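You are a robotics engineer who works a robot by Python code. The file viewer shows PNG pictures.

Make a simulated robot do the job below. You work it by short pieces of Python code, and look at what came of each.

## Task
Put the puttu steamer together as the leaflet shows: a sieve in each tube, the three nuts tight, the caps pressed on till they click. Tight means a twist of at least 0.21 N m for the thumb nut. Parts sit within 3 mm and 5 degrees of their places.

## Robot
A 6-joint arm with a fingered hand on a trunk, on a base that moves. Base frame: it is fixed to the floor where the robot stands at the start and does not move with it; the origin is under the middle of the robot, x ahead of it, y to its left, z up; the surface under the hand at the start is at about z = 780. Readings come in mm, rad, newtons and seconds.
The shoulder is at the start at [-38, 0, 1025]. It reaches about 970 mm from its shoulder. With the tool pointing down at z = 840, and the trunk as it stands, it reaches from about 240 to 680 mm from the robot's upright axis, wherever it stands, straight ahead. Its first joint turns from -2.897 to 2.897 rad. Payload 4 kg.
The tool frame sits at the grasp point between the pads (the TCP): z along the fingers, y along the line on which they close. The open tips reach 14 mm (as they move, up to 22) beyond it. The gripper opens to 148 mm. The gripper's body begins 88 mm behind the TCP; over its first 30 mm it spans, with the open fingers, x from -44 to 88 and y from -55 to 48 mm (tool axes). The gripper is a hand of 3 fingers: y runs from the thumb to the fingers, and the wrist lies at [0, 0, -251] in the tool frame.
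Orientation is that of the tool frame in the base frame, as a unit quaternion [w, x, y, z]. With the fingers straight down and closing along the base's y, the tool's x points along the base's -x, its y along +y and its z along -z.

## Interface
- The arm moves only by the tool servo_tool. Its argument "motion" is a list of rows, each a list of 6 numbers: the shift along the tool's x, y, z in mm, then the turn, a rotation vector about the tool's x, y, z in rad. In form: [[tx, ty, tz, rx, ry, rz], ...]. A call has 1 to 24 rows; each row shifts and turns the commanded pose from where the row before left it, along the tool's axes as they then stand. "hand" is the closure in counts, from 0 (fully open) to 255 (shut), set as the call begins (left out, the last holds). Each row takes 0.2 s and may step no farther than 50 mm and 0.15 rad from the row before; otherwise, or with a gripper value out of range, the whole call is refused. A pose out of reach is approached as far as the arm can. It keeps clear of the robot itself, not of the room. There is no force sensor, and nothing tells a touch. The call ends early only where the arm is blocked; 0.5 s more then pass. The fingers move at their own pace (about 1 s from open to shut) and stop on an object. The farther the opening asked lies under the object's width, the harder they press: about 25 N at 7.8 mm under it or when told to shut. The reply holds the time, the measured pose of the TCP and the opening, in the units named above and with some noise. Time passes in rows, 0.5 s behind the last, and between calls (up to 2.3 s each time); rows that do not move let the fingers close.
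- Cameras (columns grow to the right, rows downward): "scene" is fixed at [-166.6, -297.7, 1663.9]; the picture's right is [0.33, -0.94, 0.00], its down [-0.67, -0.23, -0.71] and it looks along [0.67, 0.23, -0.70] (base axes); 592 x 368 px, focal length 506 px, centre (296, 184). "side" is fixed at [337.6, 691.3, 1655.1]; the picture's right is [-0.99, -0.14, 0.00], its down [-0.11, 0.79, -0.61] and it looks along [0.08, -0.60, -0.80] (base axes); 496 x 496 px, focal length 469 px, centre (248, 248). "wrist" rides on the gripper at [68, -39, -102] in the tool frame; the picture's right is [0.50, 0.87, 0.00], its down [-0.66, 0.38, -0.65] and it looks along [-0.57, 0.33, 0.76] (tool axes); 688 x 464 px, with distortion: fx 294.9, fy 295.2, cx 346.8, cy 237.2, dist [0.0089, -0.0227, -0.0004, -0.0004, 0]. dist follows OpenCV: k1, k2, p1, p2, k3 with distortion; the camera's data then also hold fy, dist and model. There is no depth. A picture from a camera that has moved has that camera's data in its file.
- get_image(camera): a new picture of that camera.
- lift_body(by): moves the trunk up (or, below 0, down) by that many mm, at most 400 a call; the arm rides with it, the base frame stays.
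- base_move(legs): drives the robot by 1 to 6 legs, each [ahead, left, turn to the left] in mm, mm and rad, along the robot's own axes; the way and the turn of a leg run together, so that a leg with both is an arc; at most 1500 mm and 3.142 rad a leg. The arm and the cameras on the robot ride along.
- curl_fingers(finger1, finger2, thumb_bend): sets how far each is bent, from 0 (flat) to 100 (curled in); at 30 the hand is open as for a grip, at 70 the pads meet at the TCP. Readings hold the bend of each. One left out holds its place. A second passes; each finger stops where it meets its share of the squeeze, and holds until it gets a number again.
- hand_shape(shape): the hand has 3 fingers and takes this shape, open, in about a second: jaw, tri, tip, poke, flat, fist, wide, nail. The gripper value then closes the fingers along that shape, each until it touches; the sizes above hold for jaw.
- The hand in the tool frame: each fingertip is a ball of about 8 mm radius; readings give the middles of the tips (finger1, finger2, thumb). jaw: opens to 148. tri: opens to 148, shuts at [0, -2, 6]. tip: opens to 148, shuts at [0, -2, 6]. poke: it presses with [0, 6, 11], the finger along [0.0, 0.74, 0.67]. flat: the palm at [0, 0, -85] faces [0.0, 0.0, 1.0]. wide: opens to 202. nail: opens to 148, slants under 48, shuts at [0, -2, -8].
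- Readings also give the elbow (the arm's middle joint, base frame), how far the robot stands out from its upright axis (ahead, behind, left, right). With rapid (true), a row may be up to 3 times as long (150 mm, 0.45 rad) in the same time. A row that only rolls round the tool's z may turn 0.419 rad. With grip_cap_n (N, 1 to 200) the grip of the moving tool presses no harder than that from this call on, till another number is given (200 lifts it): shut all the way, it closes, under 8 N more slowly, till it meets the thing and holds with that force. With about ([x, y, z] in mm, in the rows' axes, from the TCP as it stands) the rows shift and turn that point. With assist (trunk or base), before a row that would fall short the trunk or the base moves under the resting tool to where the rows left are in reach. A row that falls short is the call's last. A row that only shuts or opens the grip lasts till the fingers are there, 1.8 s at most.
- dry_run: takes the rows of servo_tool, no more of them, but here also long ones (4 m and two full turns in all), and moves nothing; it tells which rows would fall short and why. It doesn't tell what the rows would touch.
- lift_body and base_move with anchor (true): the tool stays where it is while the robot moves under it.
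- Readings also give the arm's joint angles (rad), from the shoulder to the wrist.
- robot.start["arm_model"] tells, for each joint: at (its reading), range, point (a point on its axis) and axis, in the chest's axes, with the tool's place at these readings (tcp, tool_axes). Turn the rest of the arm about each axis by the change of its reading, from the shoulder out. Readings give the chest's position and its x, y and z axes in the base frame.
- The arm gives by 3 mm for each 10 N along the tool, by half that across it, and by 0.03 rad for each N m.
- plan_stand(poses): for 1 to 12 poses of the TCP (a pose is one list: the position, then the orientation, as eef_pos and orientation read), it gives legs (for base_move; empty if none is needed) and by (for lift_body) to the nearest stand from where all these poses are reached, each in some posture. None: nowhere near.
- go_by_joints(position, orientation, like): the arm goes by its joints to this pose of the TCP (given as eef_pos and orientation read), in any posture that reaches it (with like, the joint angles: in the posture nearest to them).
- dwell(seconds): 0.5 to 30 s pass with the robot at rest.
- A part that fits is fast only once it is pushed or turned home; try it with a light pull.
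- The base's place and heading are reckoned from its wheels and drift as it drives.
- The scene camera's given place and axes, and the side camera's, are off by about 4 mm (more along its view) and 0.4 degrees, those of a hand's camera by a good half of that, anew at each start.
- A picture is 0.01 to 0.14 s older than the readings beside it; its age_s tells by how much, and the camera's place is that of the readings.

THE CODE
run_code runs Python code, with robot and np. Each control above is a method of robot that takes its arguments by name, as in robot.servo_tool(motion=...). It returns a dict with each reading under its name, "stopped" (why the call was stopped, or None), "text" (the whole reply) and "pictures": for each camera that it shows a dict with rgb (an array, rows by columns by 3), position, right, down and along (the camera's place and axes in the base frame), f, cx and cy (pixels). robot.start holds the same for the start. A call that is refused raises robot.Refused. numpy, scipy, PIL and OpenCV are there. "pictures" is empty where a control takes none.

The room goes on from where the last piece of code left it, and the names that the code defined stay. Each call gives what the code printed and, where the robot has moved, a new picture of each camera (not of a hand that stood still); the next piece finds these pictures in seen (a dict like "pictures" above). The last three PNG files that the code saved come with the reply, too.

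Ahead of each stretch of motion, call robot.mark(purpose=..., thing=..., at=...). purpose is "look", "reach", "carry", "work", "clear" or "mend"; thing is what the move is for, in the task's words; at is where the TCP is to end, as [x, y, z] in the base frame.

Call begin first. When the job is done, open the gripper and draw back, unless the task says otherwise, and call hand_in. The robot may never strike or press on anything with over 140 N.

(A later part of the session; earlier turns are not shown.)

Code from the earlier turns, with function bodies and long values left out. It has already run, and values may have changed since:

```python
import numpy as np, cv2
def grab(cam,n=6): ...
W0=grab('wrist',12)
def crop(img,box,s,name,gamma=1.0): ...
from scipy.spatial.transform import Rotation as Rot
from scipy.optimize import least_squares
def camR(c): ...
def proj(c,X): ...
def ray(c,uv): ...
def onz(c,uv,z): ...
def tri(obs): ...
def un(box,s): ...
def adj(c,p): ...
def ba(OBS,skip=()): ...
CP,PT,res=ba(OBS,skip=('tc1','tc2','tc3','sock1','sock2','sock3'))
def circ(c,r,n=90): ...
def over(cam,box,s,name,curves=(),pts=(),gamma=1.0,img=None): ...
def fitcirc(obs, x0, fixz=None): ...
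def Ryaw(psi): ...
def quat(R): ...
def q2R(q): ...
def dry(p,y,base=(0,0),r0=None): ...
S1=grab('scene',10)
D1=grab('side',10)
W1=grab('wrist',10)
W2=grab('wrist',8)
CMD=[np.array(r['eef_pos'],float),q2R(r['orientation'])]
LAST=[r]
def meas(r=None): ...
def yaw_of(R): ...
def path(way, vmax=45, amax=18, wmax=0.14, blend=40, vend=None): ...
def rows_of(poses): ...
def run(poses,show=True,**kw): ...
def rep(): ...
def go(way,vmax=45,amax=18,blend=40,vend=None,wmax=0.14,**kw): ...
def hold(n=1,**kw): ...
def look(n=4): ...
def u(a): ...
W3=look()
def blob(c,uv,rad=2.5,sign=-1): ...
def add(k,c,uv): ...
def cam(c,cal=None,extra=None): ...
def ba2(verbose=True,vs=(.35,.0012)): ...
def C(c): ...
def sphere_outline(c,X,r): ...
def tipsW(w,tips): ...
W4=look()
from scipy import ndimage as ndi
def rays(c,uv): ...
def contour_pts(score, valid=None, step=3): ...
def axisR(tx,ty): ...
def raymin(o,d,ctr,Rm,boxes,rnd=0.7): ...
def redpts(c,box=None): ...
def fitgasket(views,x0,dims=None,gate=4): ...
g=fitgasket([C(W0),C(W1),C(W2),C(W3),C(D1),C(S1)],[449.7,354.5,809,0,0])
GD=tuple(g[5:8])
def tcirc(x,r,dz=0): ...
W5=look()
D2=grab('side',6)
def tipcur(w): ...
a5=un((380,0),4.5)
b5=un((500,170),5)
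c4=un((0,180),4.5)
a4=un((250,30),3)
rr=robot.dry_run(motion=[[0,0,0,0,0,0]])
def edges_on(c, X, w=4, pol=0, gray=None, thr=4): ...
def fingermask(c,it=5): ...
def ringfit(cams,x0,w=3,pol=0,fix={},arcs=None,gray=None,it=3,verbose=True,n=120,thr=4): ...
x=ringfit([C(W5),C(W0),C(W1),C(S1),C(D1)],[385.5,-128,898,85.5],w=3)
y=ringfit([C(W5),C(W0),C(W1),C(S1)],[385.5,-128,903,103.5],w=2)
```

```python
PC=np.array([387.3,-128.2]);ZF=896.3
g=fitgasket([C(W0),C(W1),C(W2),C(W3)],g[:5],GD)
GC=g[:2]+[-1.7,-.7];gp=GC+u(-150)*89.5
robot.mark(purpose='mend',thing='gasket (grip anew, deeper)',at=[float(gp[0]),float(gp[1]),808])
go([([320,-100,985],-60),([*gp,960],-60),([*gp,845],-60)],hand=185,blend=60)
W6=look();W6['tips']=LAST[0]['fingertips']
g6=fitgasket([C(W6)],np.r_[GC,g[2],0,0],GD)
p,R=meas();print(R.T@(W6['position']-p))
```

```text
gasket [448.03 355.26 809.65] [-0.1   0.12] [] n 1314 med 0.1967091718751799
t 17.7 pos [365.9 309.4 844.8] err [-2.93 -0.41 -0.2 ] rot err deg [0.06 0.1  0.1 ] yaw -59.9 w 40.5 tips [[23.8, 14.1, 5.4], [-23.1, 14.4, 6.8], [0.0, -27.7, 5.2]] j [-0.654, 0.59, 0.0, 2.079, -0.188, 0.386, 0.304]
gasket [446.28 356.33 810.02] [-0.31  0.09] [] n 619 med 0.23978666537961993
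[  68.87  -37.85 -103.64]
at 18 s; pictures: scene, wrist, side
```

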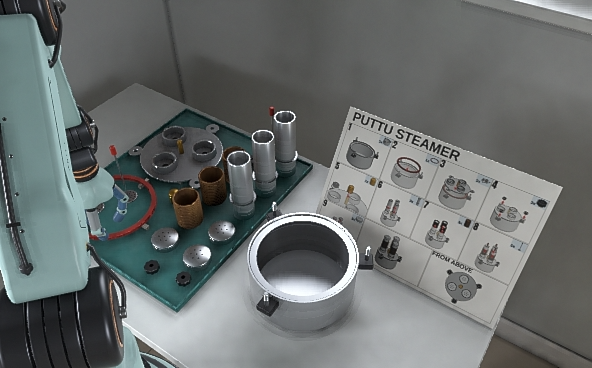

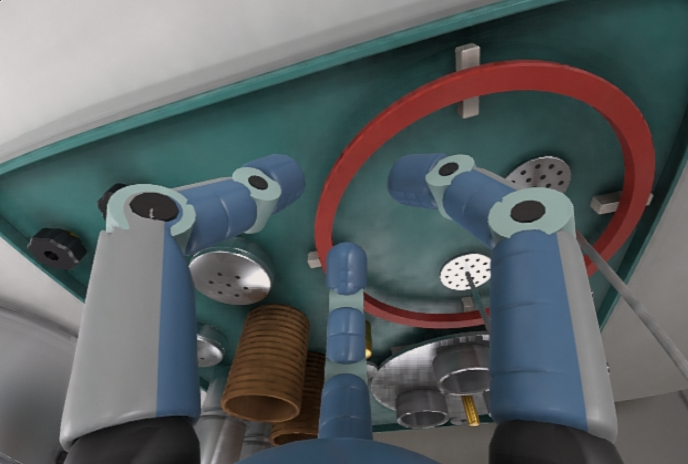

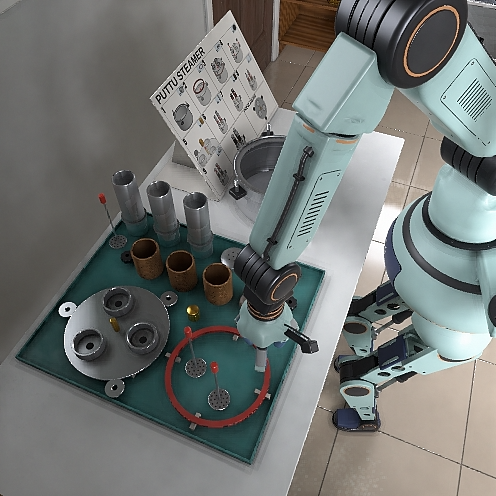

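```python
MP=np.array([67.65,-39.05,-102.2]);_a=np.radians(40.88);_h=np.array([-np.cos(np.pi/6),.5,0]);_z=np.array([0,0,1.])
MR=np.array([[.5,np.cos(np.pi/6),0],np.cos(_a)*_h-np.sin(_a)*_z,np.sin(_a)*_h+np.cos(_a)*_z])
def toolpose(w):
    c=adj(w,w['ex']) if 'ex' in w else w
    R=camR(c).T@MR;return c['position']-R@MP,R
def intool(w,X):
    p,R=toolpose(w);return (np.array(X)-p)@R
for w in (W3,W4,W5,W6):
    p,R=toolpose(w);print(p-w['cmd'][0],np.degrees(Rot.from_matrix(R@w['cmd'][1].T).as_rotvec()))
print(intool(W4,fitgasket([C(W4)],g[:5],GD)[:3]))
p,R=toolpose(W6);tgt=np.r_[g6[:2]+u(-150)*89.5,g6[2]-1.6];print(tgt,p)
T=CMD[0]+tgt-p
go([(T+[0,0,15],-60),(T,-60)],vmax=20,amax=10)
hold(1,hand=255,grip_cap_n=25)
go([(T+[0,0,16],-60)],vmax=6,amax=4)
W7=look();W7['tips']=LAST[0]['fingertips']
g7=fitgasket([C(W7)],np.r_[g6[:2],g6[2]+14,0,0],GD,gate=12);g7=fitgasket([C(W7)],g7[:5],GD);print(intool(W7,g7[:3]))
```

```text
[ 2.13  0.82 -0.08] [0.01 0.18 0.2 ]
[-0.77  0.88  1.36] [0.04 0.08 0.26]
[-1.97 -1.34  0.74] [0.26 0.24 0.17]
[-2.58  1.52  1.08] [0.1  0.21 0.27]
gasket [447.72 355.4  809.45] [-0.19 -0.09] [] n 630 med 0.24588665121231135
[ 0.21 87.97  3.84]
[368.77 311.58 808.42] [366.25 311.34 846.08]
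t 18.9 pos [370.2 310.9 806.4] err [-1.15  0.84 -0.94] rot err deg [0.06 0.1  0.1 ] yaw -59.9 w 40.5 tips [[23.8, 14.1, 5.4], [-23.1, 14.4, 6.8], [0.0, -27.7, 5.2]] j [-0.646, 0.686, 0.0, 2.049, -0.225, 0.318, 0.333]
t 20.4 pos [370.2 310.8 806.6] err [-1.15  0.74 -0.74] rot err deg [ 0.1  -0.06  0.1 ] yaw -59.9 w 10.9 tips [[8.9, 5.8, 6.8], [-8.3, 5.3, 7.4], [0.7, -18.9, 6.3]] j [-0.646, 0.686, 0.0, 2.051, -0.225, 0.318, 0.333]
t 21.5 pos [368.9 308.8 824.7] err [-2.45 -1.26  1.36] rot err deg [0.11 0.2  0.1 ] yaw -59.9 w 10.2 tips [[5.0, 4.6, 4.7], [-4.8, 2.9, 5.0], [0.6, -16.1, 5.1]] j [-0.646, 0.644, 0.0, 2.061, -0.206, 0.349, 0.312]
gasket [444.21 355.6  822.59] [-1.45  3.77] [] n 629 med 0.4375341822194782
gasket [444.21 355.6  822.58] [-1.44  3.77] [] n 605 med 0.4102609786607452
[ 1.68 86.91  2.4 ]
at 22 s; pictures: scene, wrist, side
```

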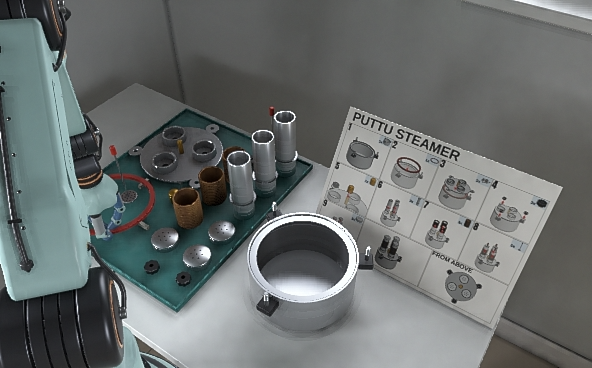

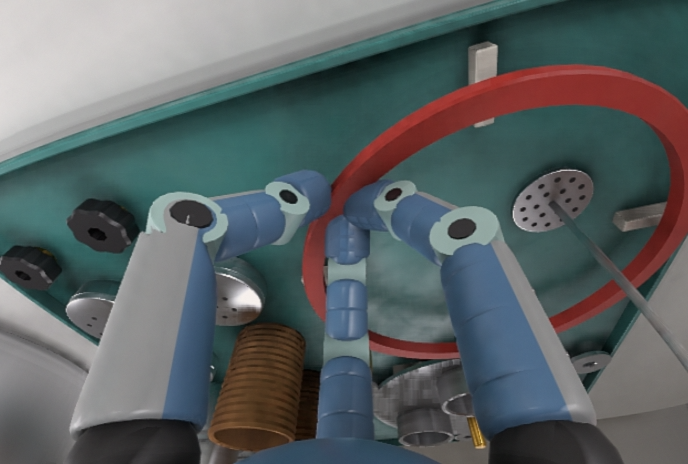

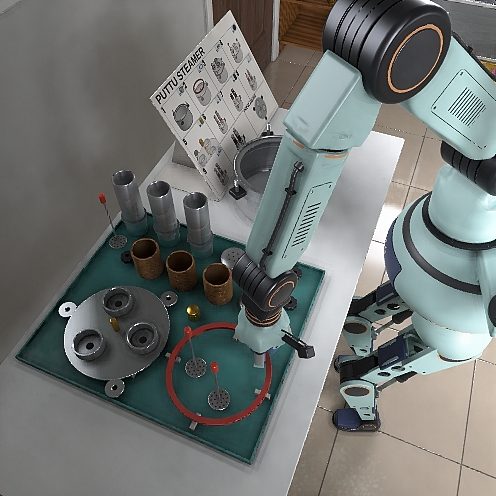

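```python
r=robot.dwell(seconds=1.5);LAST[0]=r;rep()
W8=look();W8['tips']=LAST[0]['fingertips']
g8=fitgasket([C(W8)],g7[:5],GD);print(intool(W8,g8[:3]))
over(C(W8),(250,140,440,300),7,'a.png',tipcur(W8)+[tcirc(g8,GD[1]),tcirc(g8,GD[0]),tcirc(g8,GD[0],-GD[2])],gamma=.8);
```

```text
t 23.0 pos [369.1 308.9 824.3] err [-2.25 -1.16  0.96] rot err deg [0.06 0.1  0.1 ] yaw -59.9 w 10.2 tips [[5.0, 4.6, 4.7], [-4.8, 2.9, 5.0], [0.6, -16.1, 5.1]] j [-0.646, 0.644, 0.0, 2.059, -0.206, 0.349, 0.312]
gasket [444.42 355.41 821.37] [-0.98  2.94] [] n 627 med 0.2690777612239296
[ 1.36 86.9   3.15]
at 23 s; pictures: scene, wrist, side, a.png
```

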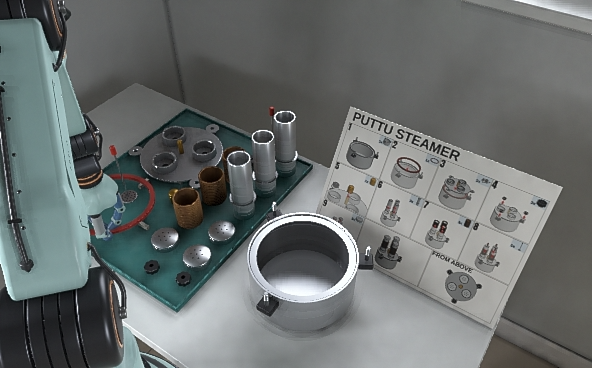

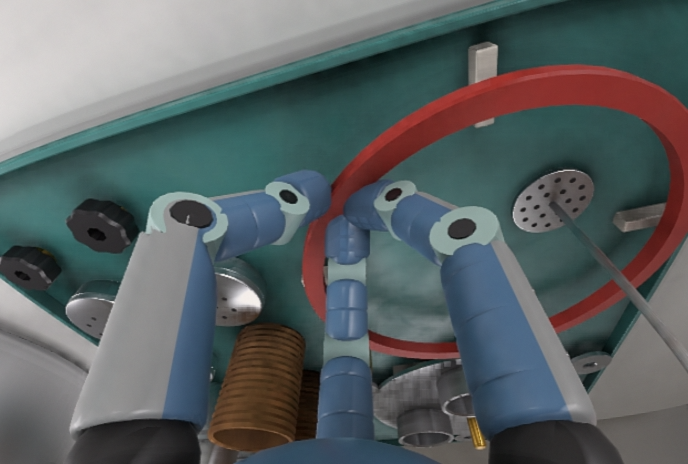

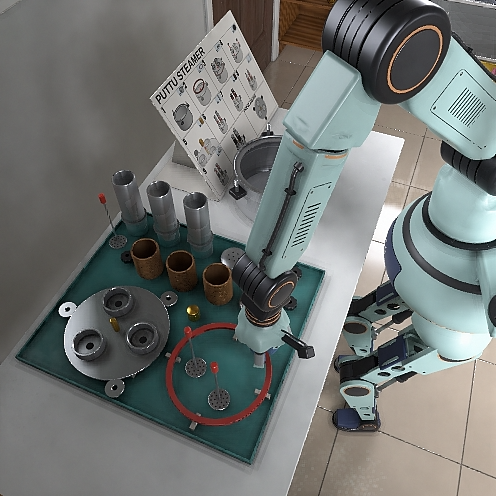

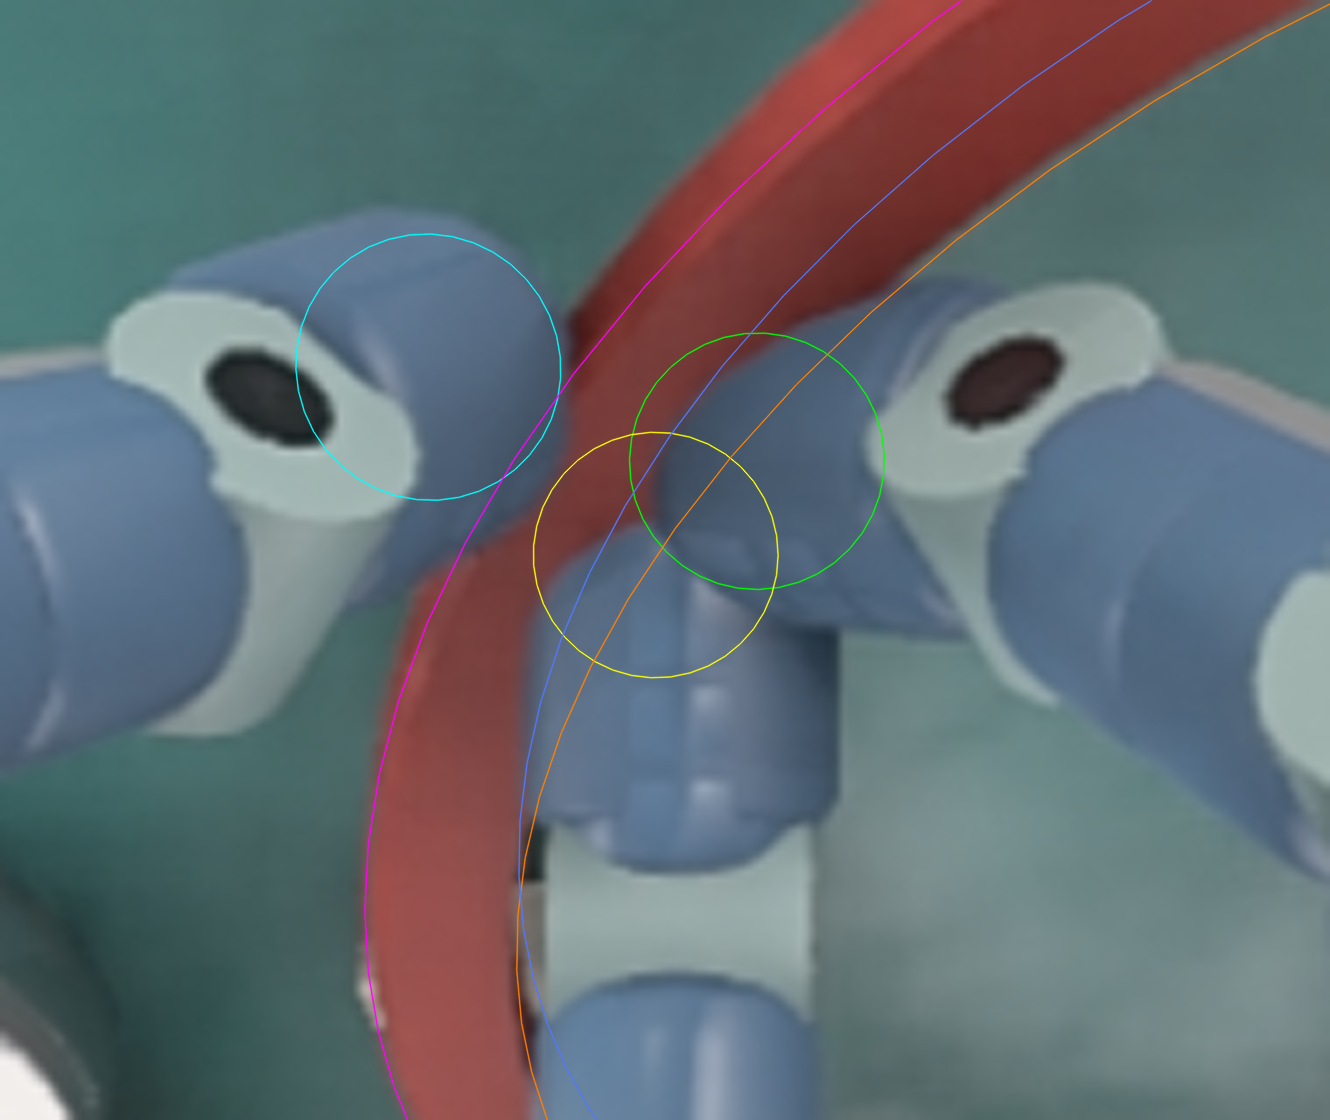

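```python
print(np.abs(W7['rgb']-W8['rgb']).mean())
D3=grab('side',6);D3['name']='side'
def fitgasket(views,x0,dims=None,gate=4,verbose=True):
    x=np.array(x0[:5],float);UV=[redpts(c) for c in views];DD=[rays(c,uv) for c,uv in zip(views,UV)];dm=dims
    for gt,fs in ((gate,1.5),(3,.7),(1.5,.4)):
        dat=[]
        for c,d in zip(views,DD):
            s=raymin(c['position'],d,x[:3],axisR(*x[3:5]),[(dm[0],dm[1],-dm[2],0)]);dat.append((c,d[np.abs(s)<gt]))
        def f(v):
            return np.concatenate([raymin(c['position'],d,x[:3]+v[:3],axisR(*(x[3:5]+v[3:5]/100)),[(dm[0],dm[1],-dm[2],0)])*c['f']/np.linalg.norm(c['position']-x[:3]) for c,d in dat])
        def J(v):
            return np.stack([(f(v+e)-f(v-e))/.2 for e in np.eye(5)*.1],1)
        r=least_squares(f,np.zeros(5),jac=J,loss='soft_l1',f_scale=fs,max_nfev=25);x=x+np.r_[r.x[:3],r.x[3:]/100]
    if verbose:print('gasket',x[:3],np.degrees(x[3:5]),'n',len(r.fun),'med %.2f'%np.median(np.abs(r.fun)))
    return x
g8=fitgasket([C(W8)],g7,GD,8);fitgasket([C(D3)],g7,GD,8);fitgasket([C(D2)],g6,GD,8);g8b=fitgasket([C(W8),C(D3)],g7,GD,8)
over(C(W8),(250,30,688,400),3,'a.png',[tcirc(g8,GD[1]),tcirc(g8,GD[0]),tcirc(g8,GD[0],-GD[2]),tcirc(g8,GD[1],-GD[2])],gamma=.8);
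over(C(D3),(155,300,295,440),8,'b.png',[tcirc(g8,GD[1]),tcirc(g8,GD[0])],gamma=.8);
```

```text
3.171217
gasket [444.45 355.45 821.39] [-1.03  2.98] n 609 med 0.31
gasket [444.08 355.99 825.13] [-1.32  3.57] n 222 med 0.12
gasket [446.36 355.95 812.61] [0.28 0.33] n 251 med 0.11
gasket [444.43 355.39 821.43] [-1.02  2.99] n 831 med 0.29
at 23 s; pictures: a.png, b.png
```

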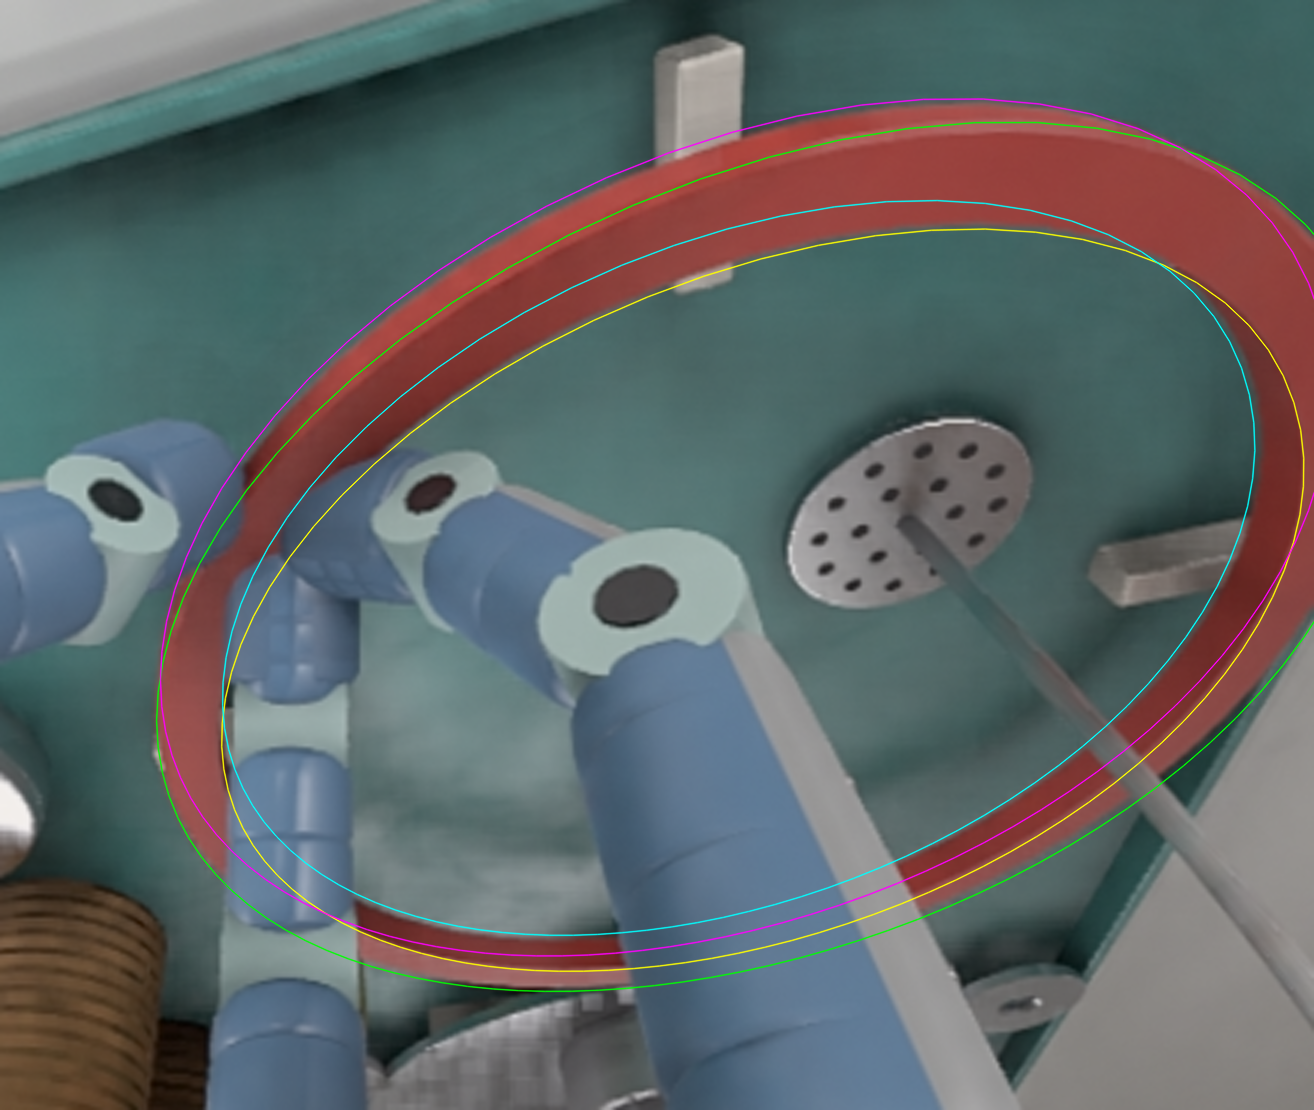

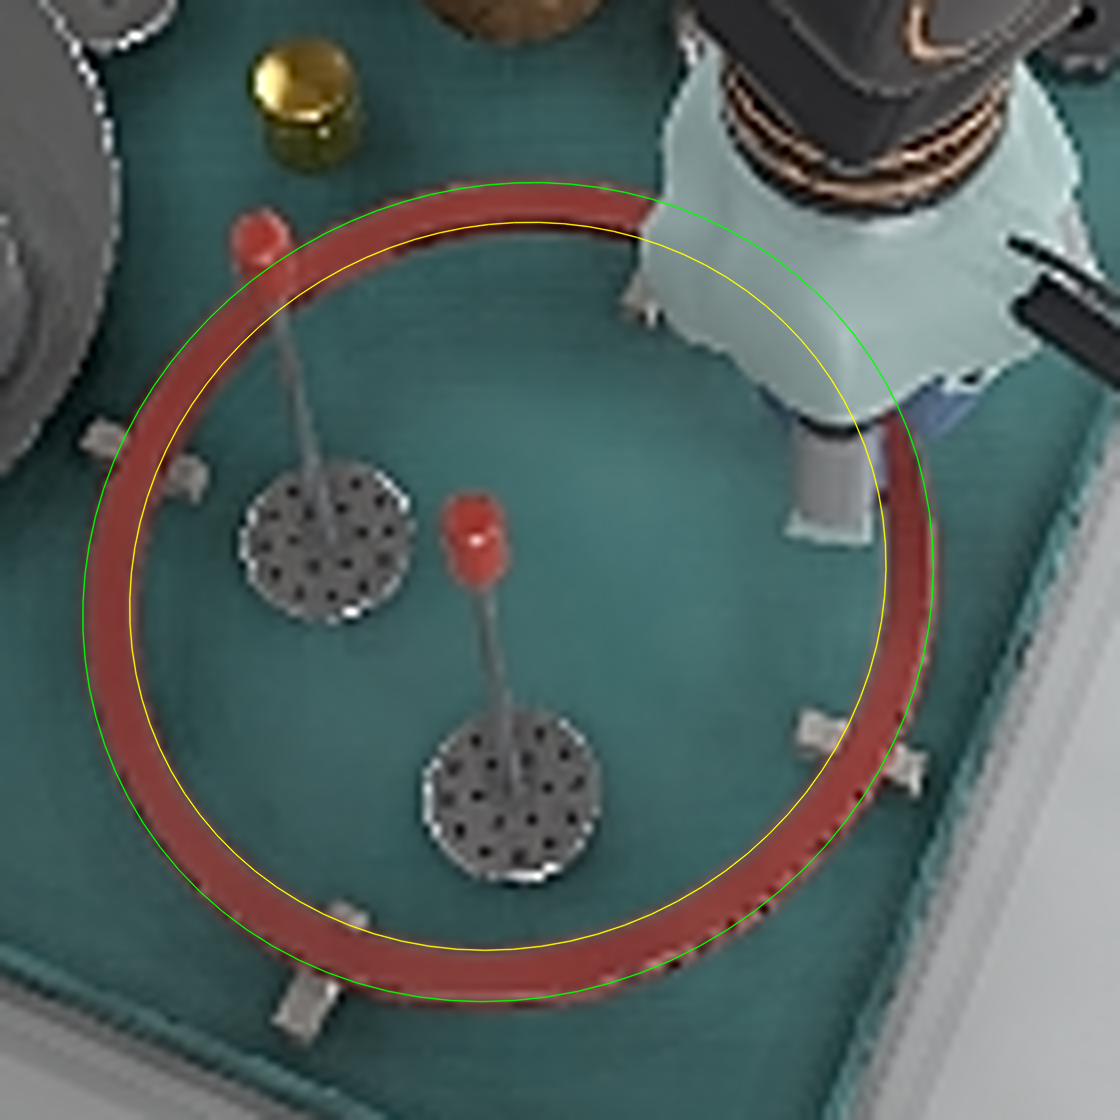

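```python
gin_=intool(W8,g8[:3]);off=(toolpose(W8)[1]@gin_)[:2];print(off)
pp=PC-off+[2.3,1.3]
robot.mark(purpose='carry',thing='gasket',at=[float(pp[0]),float(pp[1]),912])
ps=path([([*CMD[0][:2],1005],-60),([*pp,1005],-60),([*pp,935],-60)],vmax=36,amax=8,blend=30)
k=[i for i,q in enumerate(ps) if q[0][2]>975][0]
print(len(ps),k)
run(ps)
W9=look();W9['tips']=LAST[0]['fingertips'];p,R=toolpose(W9)
g9=fitgasket([C(W9)],np.r_[p+R@gin_,g8[3:5]],GD,8);print(intool(W9,g9[:3]))
x=ringfit([C(W9)],[*PC,ZF,87.6],w=3,fix={3:87.6})
over(C(W9),(250,0,688,400),3,'a.png',[circ([*PC,ZF],87.6),circ([*PC,901],104),tcirc(g9,GD[1])],gamma=.8);
```

```text
[74.48 44.88]
25 6
t 29.0 pos [ 315.2 -171.8  936.3] err [ 0.08 -0.02  1.3 ] rot err deg [-0.1   0.06  0.25] yaw -59.7 w 10.4 tips [[5.0, 4.6, 4.7], [-4.8, 2.9, 5.0], [-0.1, -15.2, 4.8]] j [0.661, 0.26, 0.0, 2.302, 0.154, 0.49, -1.316]
gasket [ 390.7  -125.55  930.95] [-2.34  5.39] n 597 med 0.23
[ 2.45 87.21  5.96]
ring [ 387.88 -128.91  898.48   87.6 ] n [70] med 0.12
at 29 s; pictures: scene, wrist, side, a.png
```

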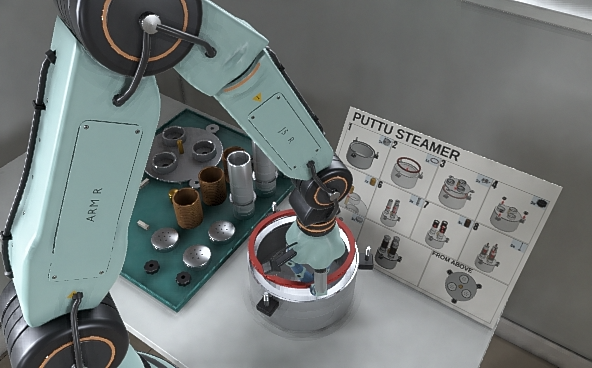

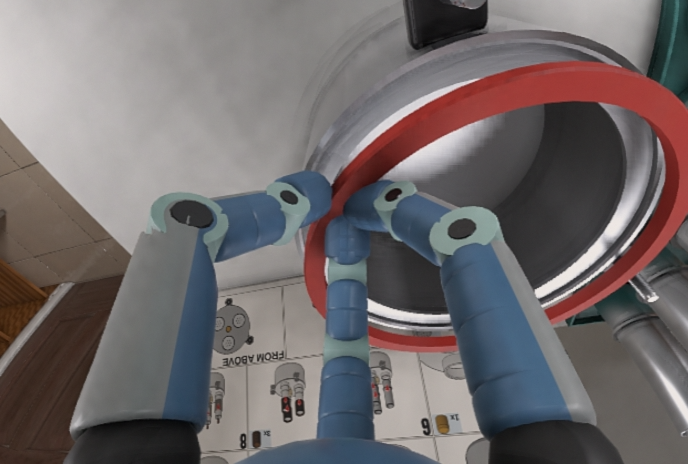

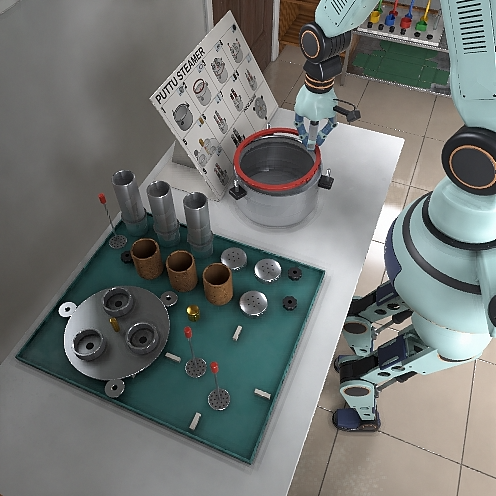

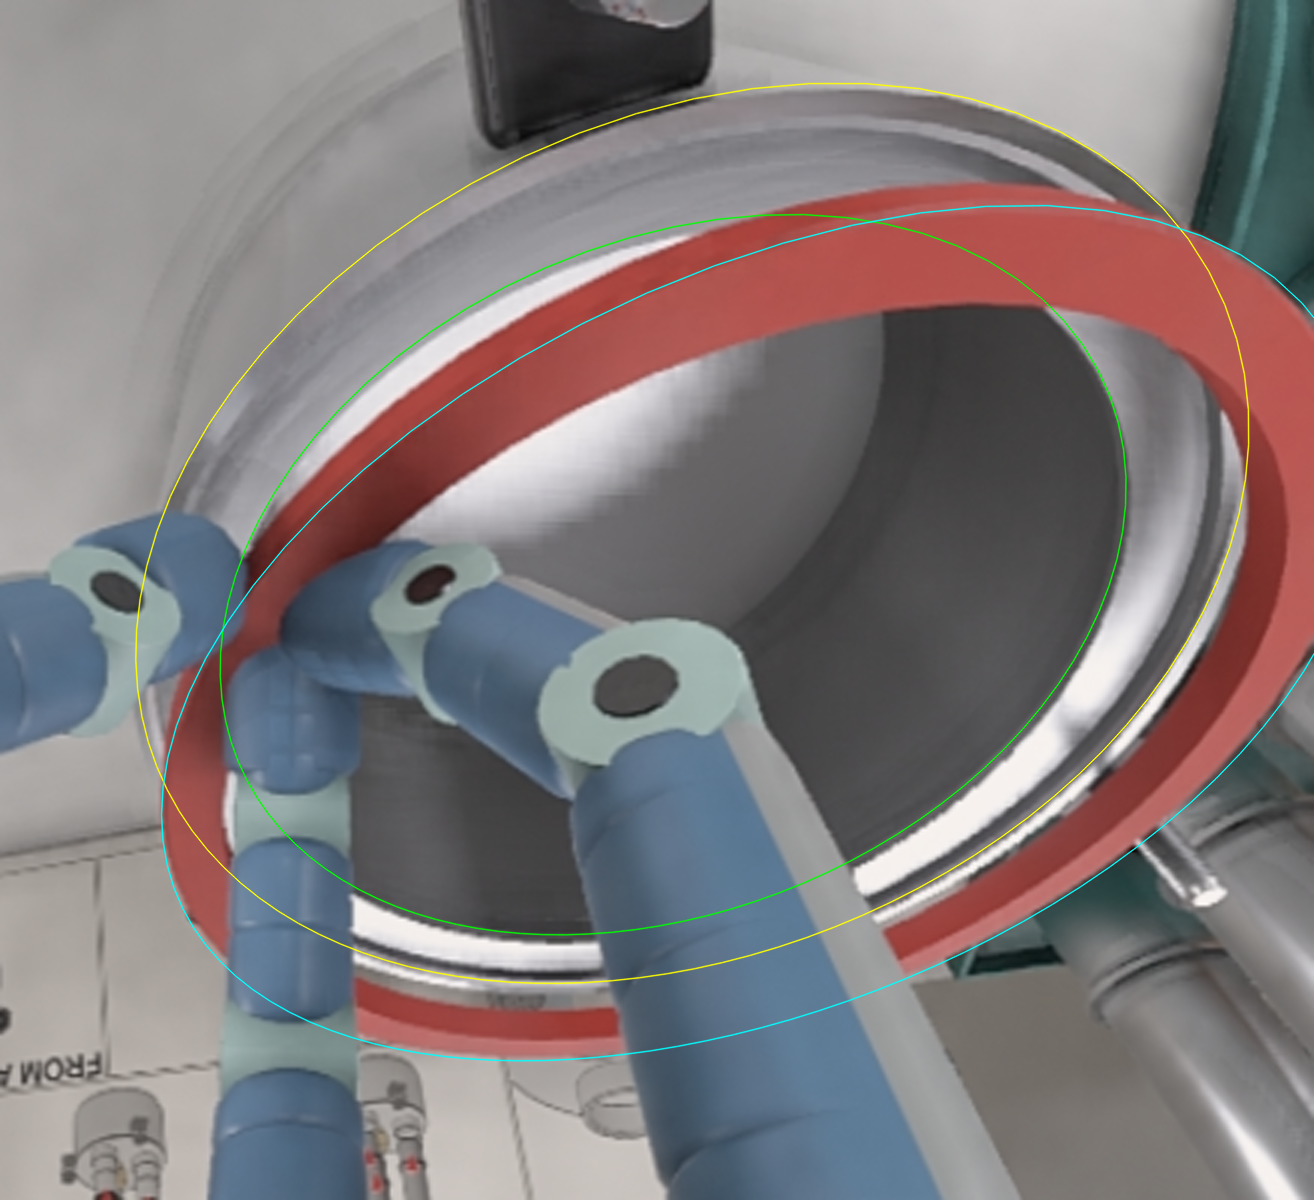

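```python
n=axisR(*g9[3:5])[:,2];bc=g9[:3]-9*n
d=x[:2]+0.6*u(25)-bc[:2];print(d)
T=CMD[0]+np.r_[d,0]
go([(T+[0,0,-5],-60),(T+[0,0,-18],-60)],vmax=5,amax=4,blend=3)
Wa=look();p,R=toolpose(Wa)
ga=fitgasket([C(Wa)],np.r_[p+R@intool(W9,g9[:3]),g9[3:5]*.8],GD,6)
xa=ringfit([C(Wa)],x,w=3,fix={3:87.6});print(p)
over(C(Wa),(250,0,688,400),3,'a.png',[circ(xa[:3],87.6),circ(xa[:3]+[0,0,5],104),tcirc(ga,GD[1])],gamma=.8);
```

```text
[-1.43 -2.75]
t 30.3 pos [ 312.9 -174.7  916.9] err [-0.79 -0.17 -0.1 ] rot err deg [-0.1   0.06  0.25] yaw -59.7 w 10.4 tips [[5.0, 4.6, 4.7], [-4.8, 2.9, 5.0], [-0.1, -15.2, 4.8]] j [0.668, 0.307, 0.0, 2.307, 0.173, 0.438, -1.344]
gasket [ 388.08 -127.81  913.23] [-1.77  4.38] n 608 med 0.30
ring [ 386.91 -128.21  897.34   87.6 ] n [60] med 0.14
[ 313.95 -173.66  917.78]
at 30 s; pictures: scene, wrist, side, a.png
```

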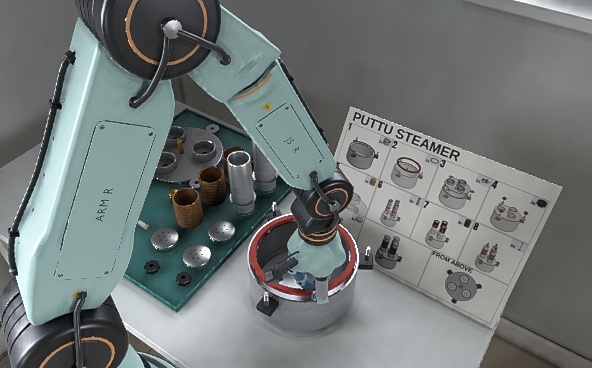

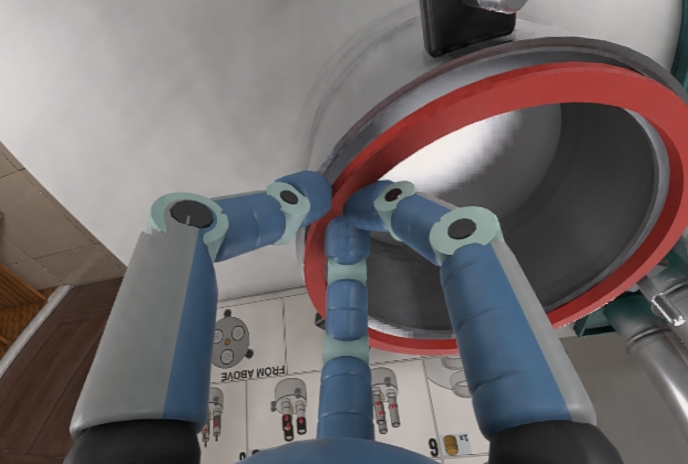

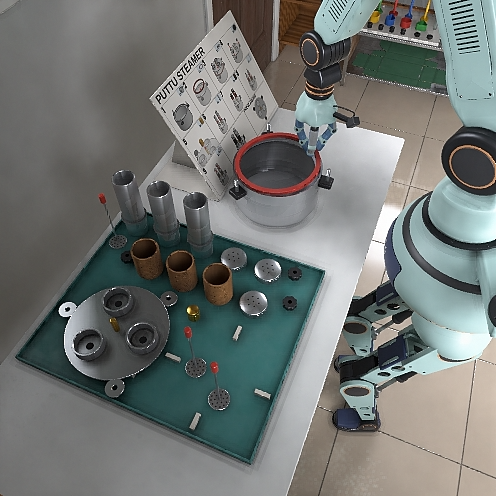

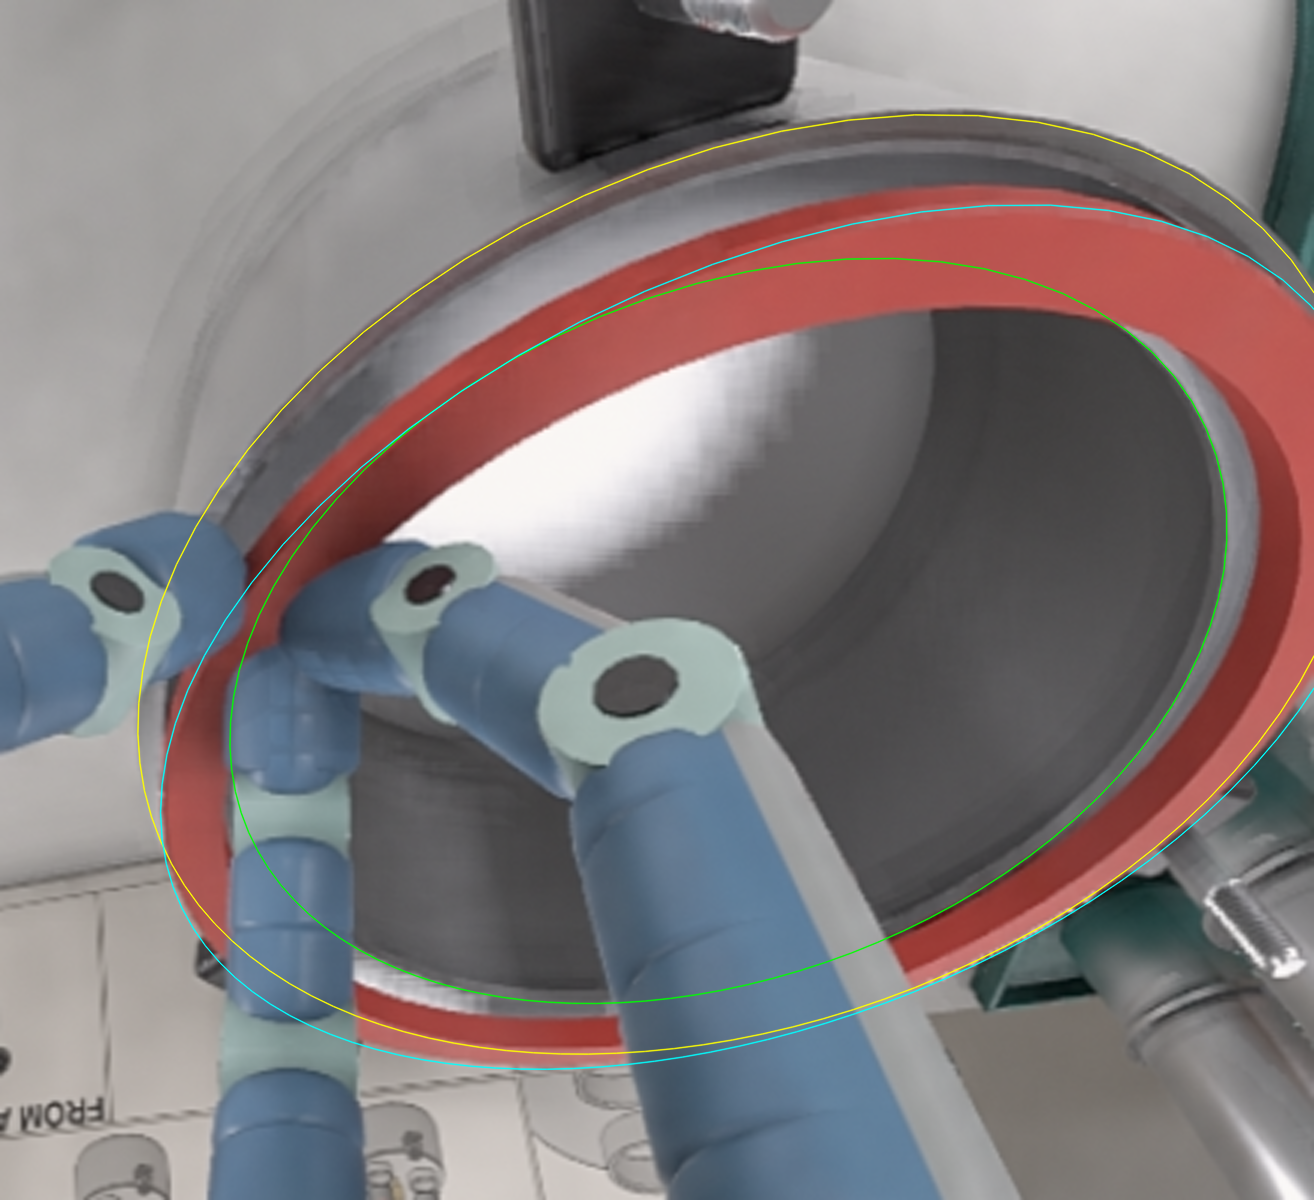

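```python
robot.mark(purpose='clear',thing='gasket',at=[float(CMD[0][0]),float(CMD[0][1]),975])
hold(1,hand=205)
go([(CMD[0]+[0,0,58],-60)],vmax=25,amax=10)
Wb=look()
gb=fitgasket([C(Wb)],np.r_[PC,ZF+9,0,0],GD,6)
xb=ringfit([C(Wb)],[*PC,ZF,87.6],w=3,fix={3:87.6})
over(C(Wb),(280,0,688,340),3.4,'a.png',[circ(xb[:3],87.6)],gamma=.8);
Dn=grab('side',4);Dn['name']='side';fitgasket([C(Dn)],gb,GD,6);crop(Dn,(220,115,345,235),9,'b.png')
```

```text
t 31.6 pos [ 312.9 -174.7  917.4] err [-0.79 -0.17  0.4 ] rot err deg [-0.16 -0.04  0.25] yaw -59.7 w 30.8 tips [[19.8, 11.3, 6.1], [-20.7, 11.3, 4.9], [-0.1, -22.9, 6.2]] j [0.668, 0.305, 0.0, 2.307, 0.175, 0.438, -1.347]
t 33.1 pos [ 313.5 -174.8  975.4] err [-0.19 -0.27  0.4 ] rot err deg [-0.16 -0.04  0.25] yaw -59.7 w 30.4 tips [[19.2, 10.9, 6.8], [-18.8, 11.2, 5.8], [-0.1, -22.9, 6.2]] j [0.682, 0.164, 0.0, 2.278, 0.133, 0.607, -1.311]
gasket [ 387.61 -130.55  905.86] [0.67 0.26] n 559 med 0.36
ring [ 388.94 -129.23  897.92   87.6 ] n [91] med 0.37
gasket [ 386.42 -105.62  930.49] [ 1.8  -0.27] n 110 med 0.18
at 33 s; pictures: scene, wrist, side, a.png, b.png
```

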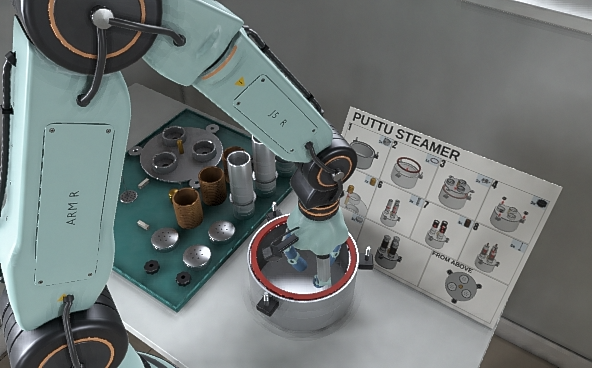

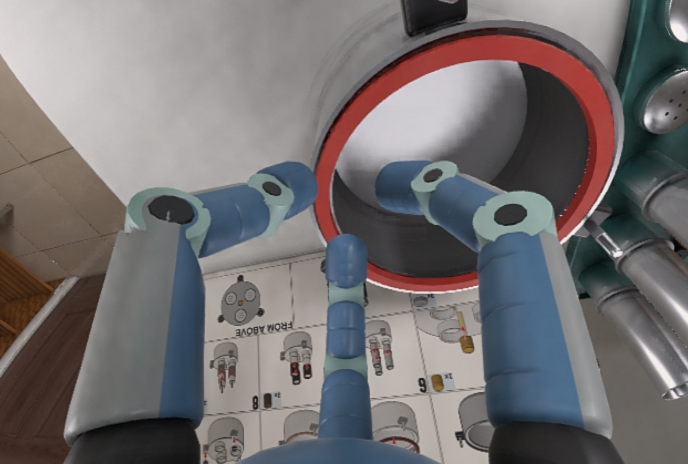

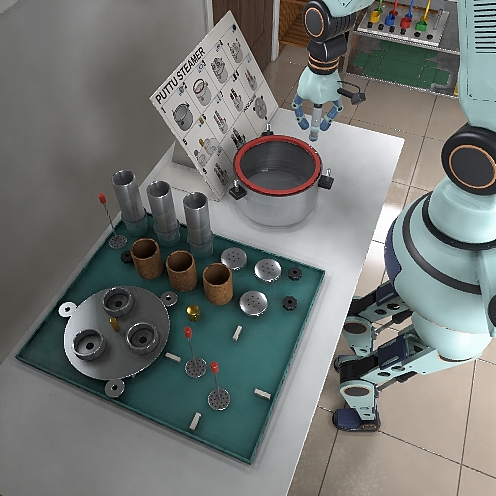

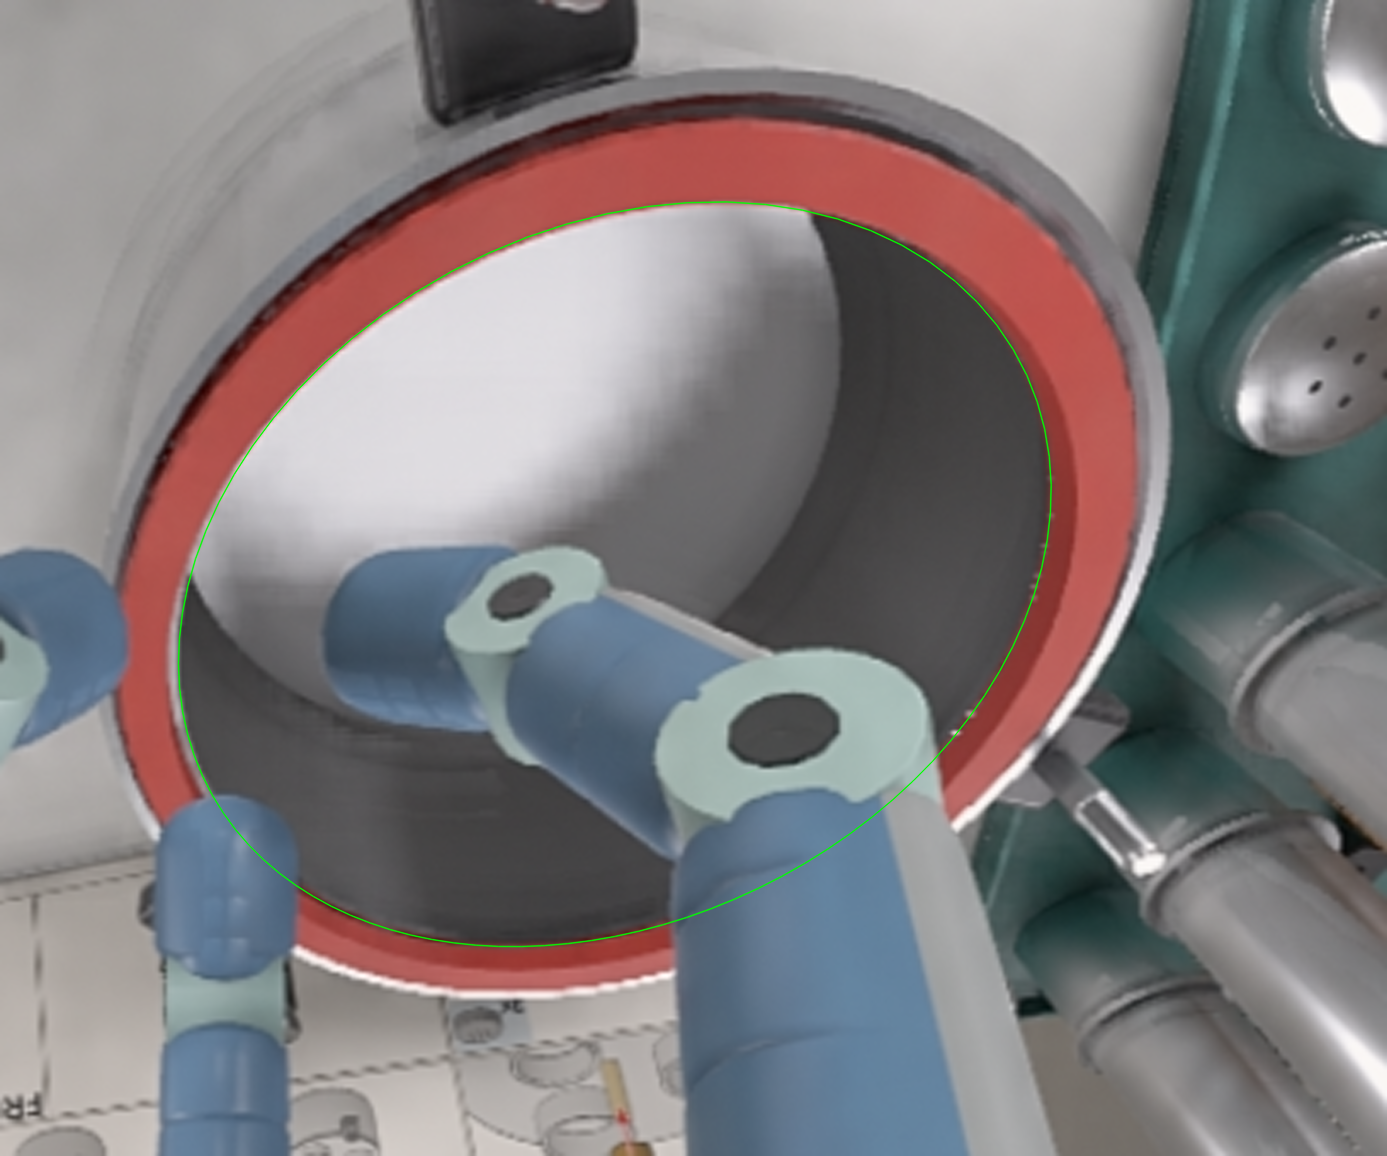

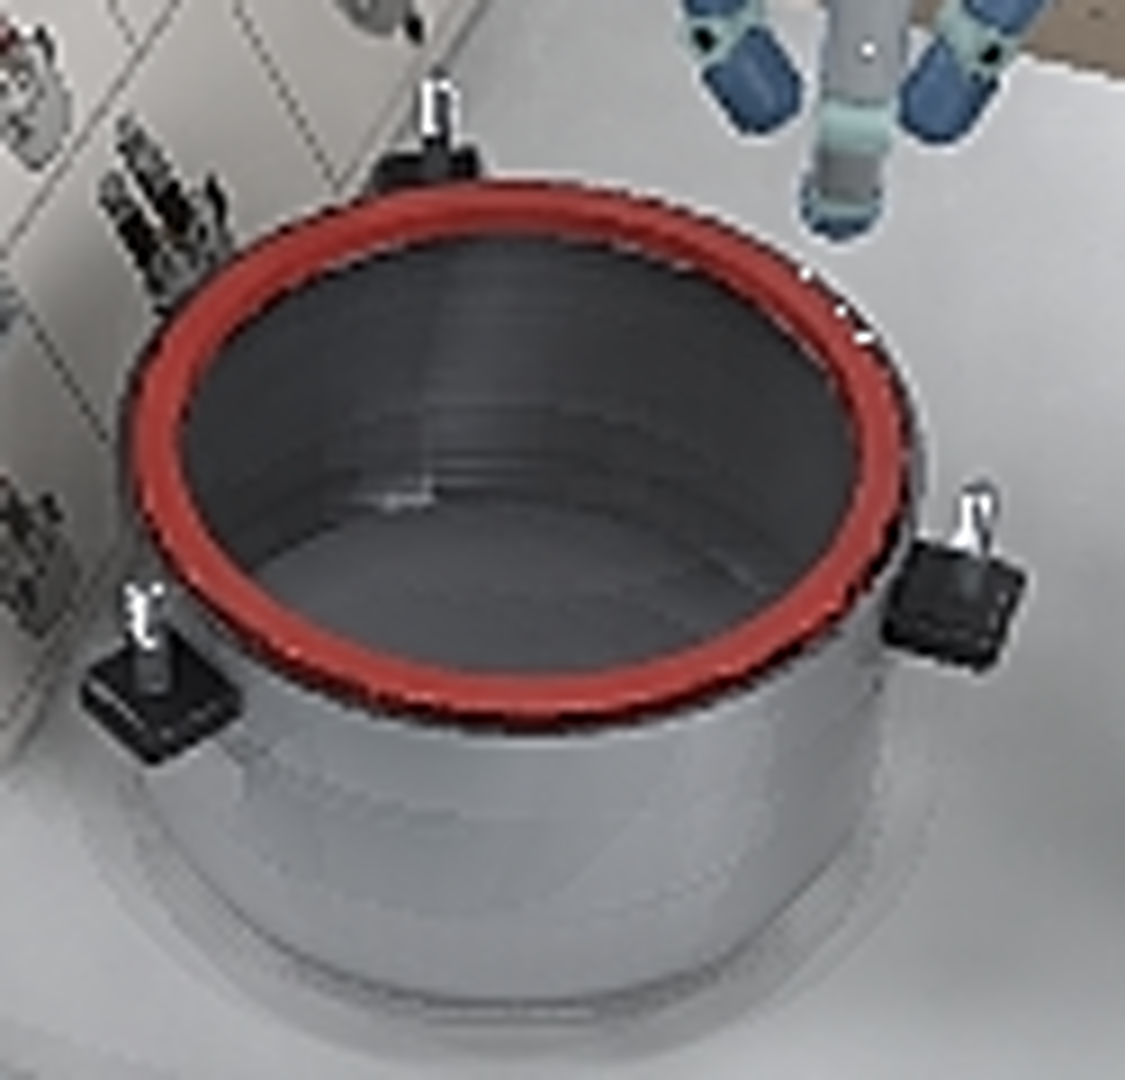

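```python
LC=np.mean([PT['lug%d'%i] for i in (1,2,3)],0);print(LC,PT['vent'])
robot.mark(purpose='reach',thing='lid',at=[float(LC[0]),float(LC[1]),835])
go([([345,-130,1015],-58),([*LC[:2],1015],-45),([*LC[:2],885],-45)],hand=200,blend=50)
Wc=look();c=C(Wc)
lugs=[PT['lug%d'%i] for i in (1,2,3)]
socks=[LC+np.r_[60*u(a),0] for a in (165.2,-74.8,45.2)]
over(c,(0,0,688,464),2.1,'a.png',[circ(LC,104)]+[circ(s+[0,0,20],29.5) for s in socks]+[circ(l,4.5) for l in lugs]+[circ(PT['vent'],5.5)],list(PT.values()),gamma=.8);
```

```text
[663.84 291.42 803.77] [663.61 291.26 842.87]
t 37.2 pos [663.1 290.9 885.1] err [-0.74 -0.52  0.1 ] rot err deg [-0.15 -0.06  0.08] yaw -44.9 w 32.7 tips [[20.5, 11.5, 5.6], [-20.1, 12.0, 6.6], [0.2, -24.5, 6.2]] j [-0.37, 1.026, 0.0, 0.904, -0.051, 1.101, -0.393]
Traceback (most recent call last):
  File "code30", line 8, in <module>
    over(c,(0,0,688,464),2.1,'a.png',[circ(LC,104)]+[circ(s+[0,0,20],29.5) for s in socks]+[circ(l,4.5) for l in lugs]+[circ(PT['vent'],5.5)],list(PT.values()),gamma=.8);
    ~~~~^^^^^^^^^^^^^^^^^^^^^^^^^^^^^^^^^^^^^^^^^^^^^^^^^^^^^^^^^^^^^^^^^^^^^^^^^^^^^^^^^^^^^^^^^^^^^^^^^^^^^^^^^^^^^^^^^^^^^^^^^^^^^^^^^^^^^^^^^^^^^^^^^^^^^^^^^^^^^^^^^
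  File "code6", line 16, in over
    cv2.drawMarker(a,(int(p[0]),int(p[1])),(255,0,0),cv2.MARKER_CROSS,14,1)
    ~~~~~~~~~~~~~~^^^^^^^^^^^^^^^^^^^^^^^^^^^^^^^^^^^^^^^^^^^^^^^^^^^^^^^^^
cv2.error: OpenCV(4.12.0) :-1: error: (-5:Bad argument) in function 'drawMarker'
> Overload resolution failed:
>  - Can't parse 'position'. Sequence item with index 0 has a wrong type
>  - Can't parse 'position'. Sequence item with index 0 has a wrong type
at 37 s; pictures: scene, wrist, side
```

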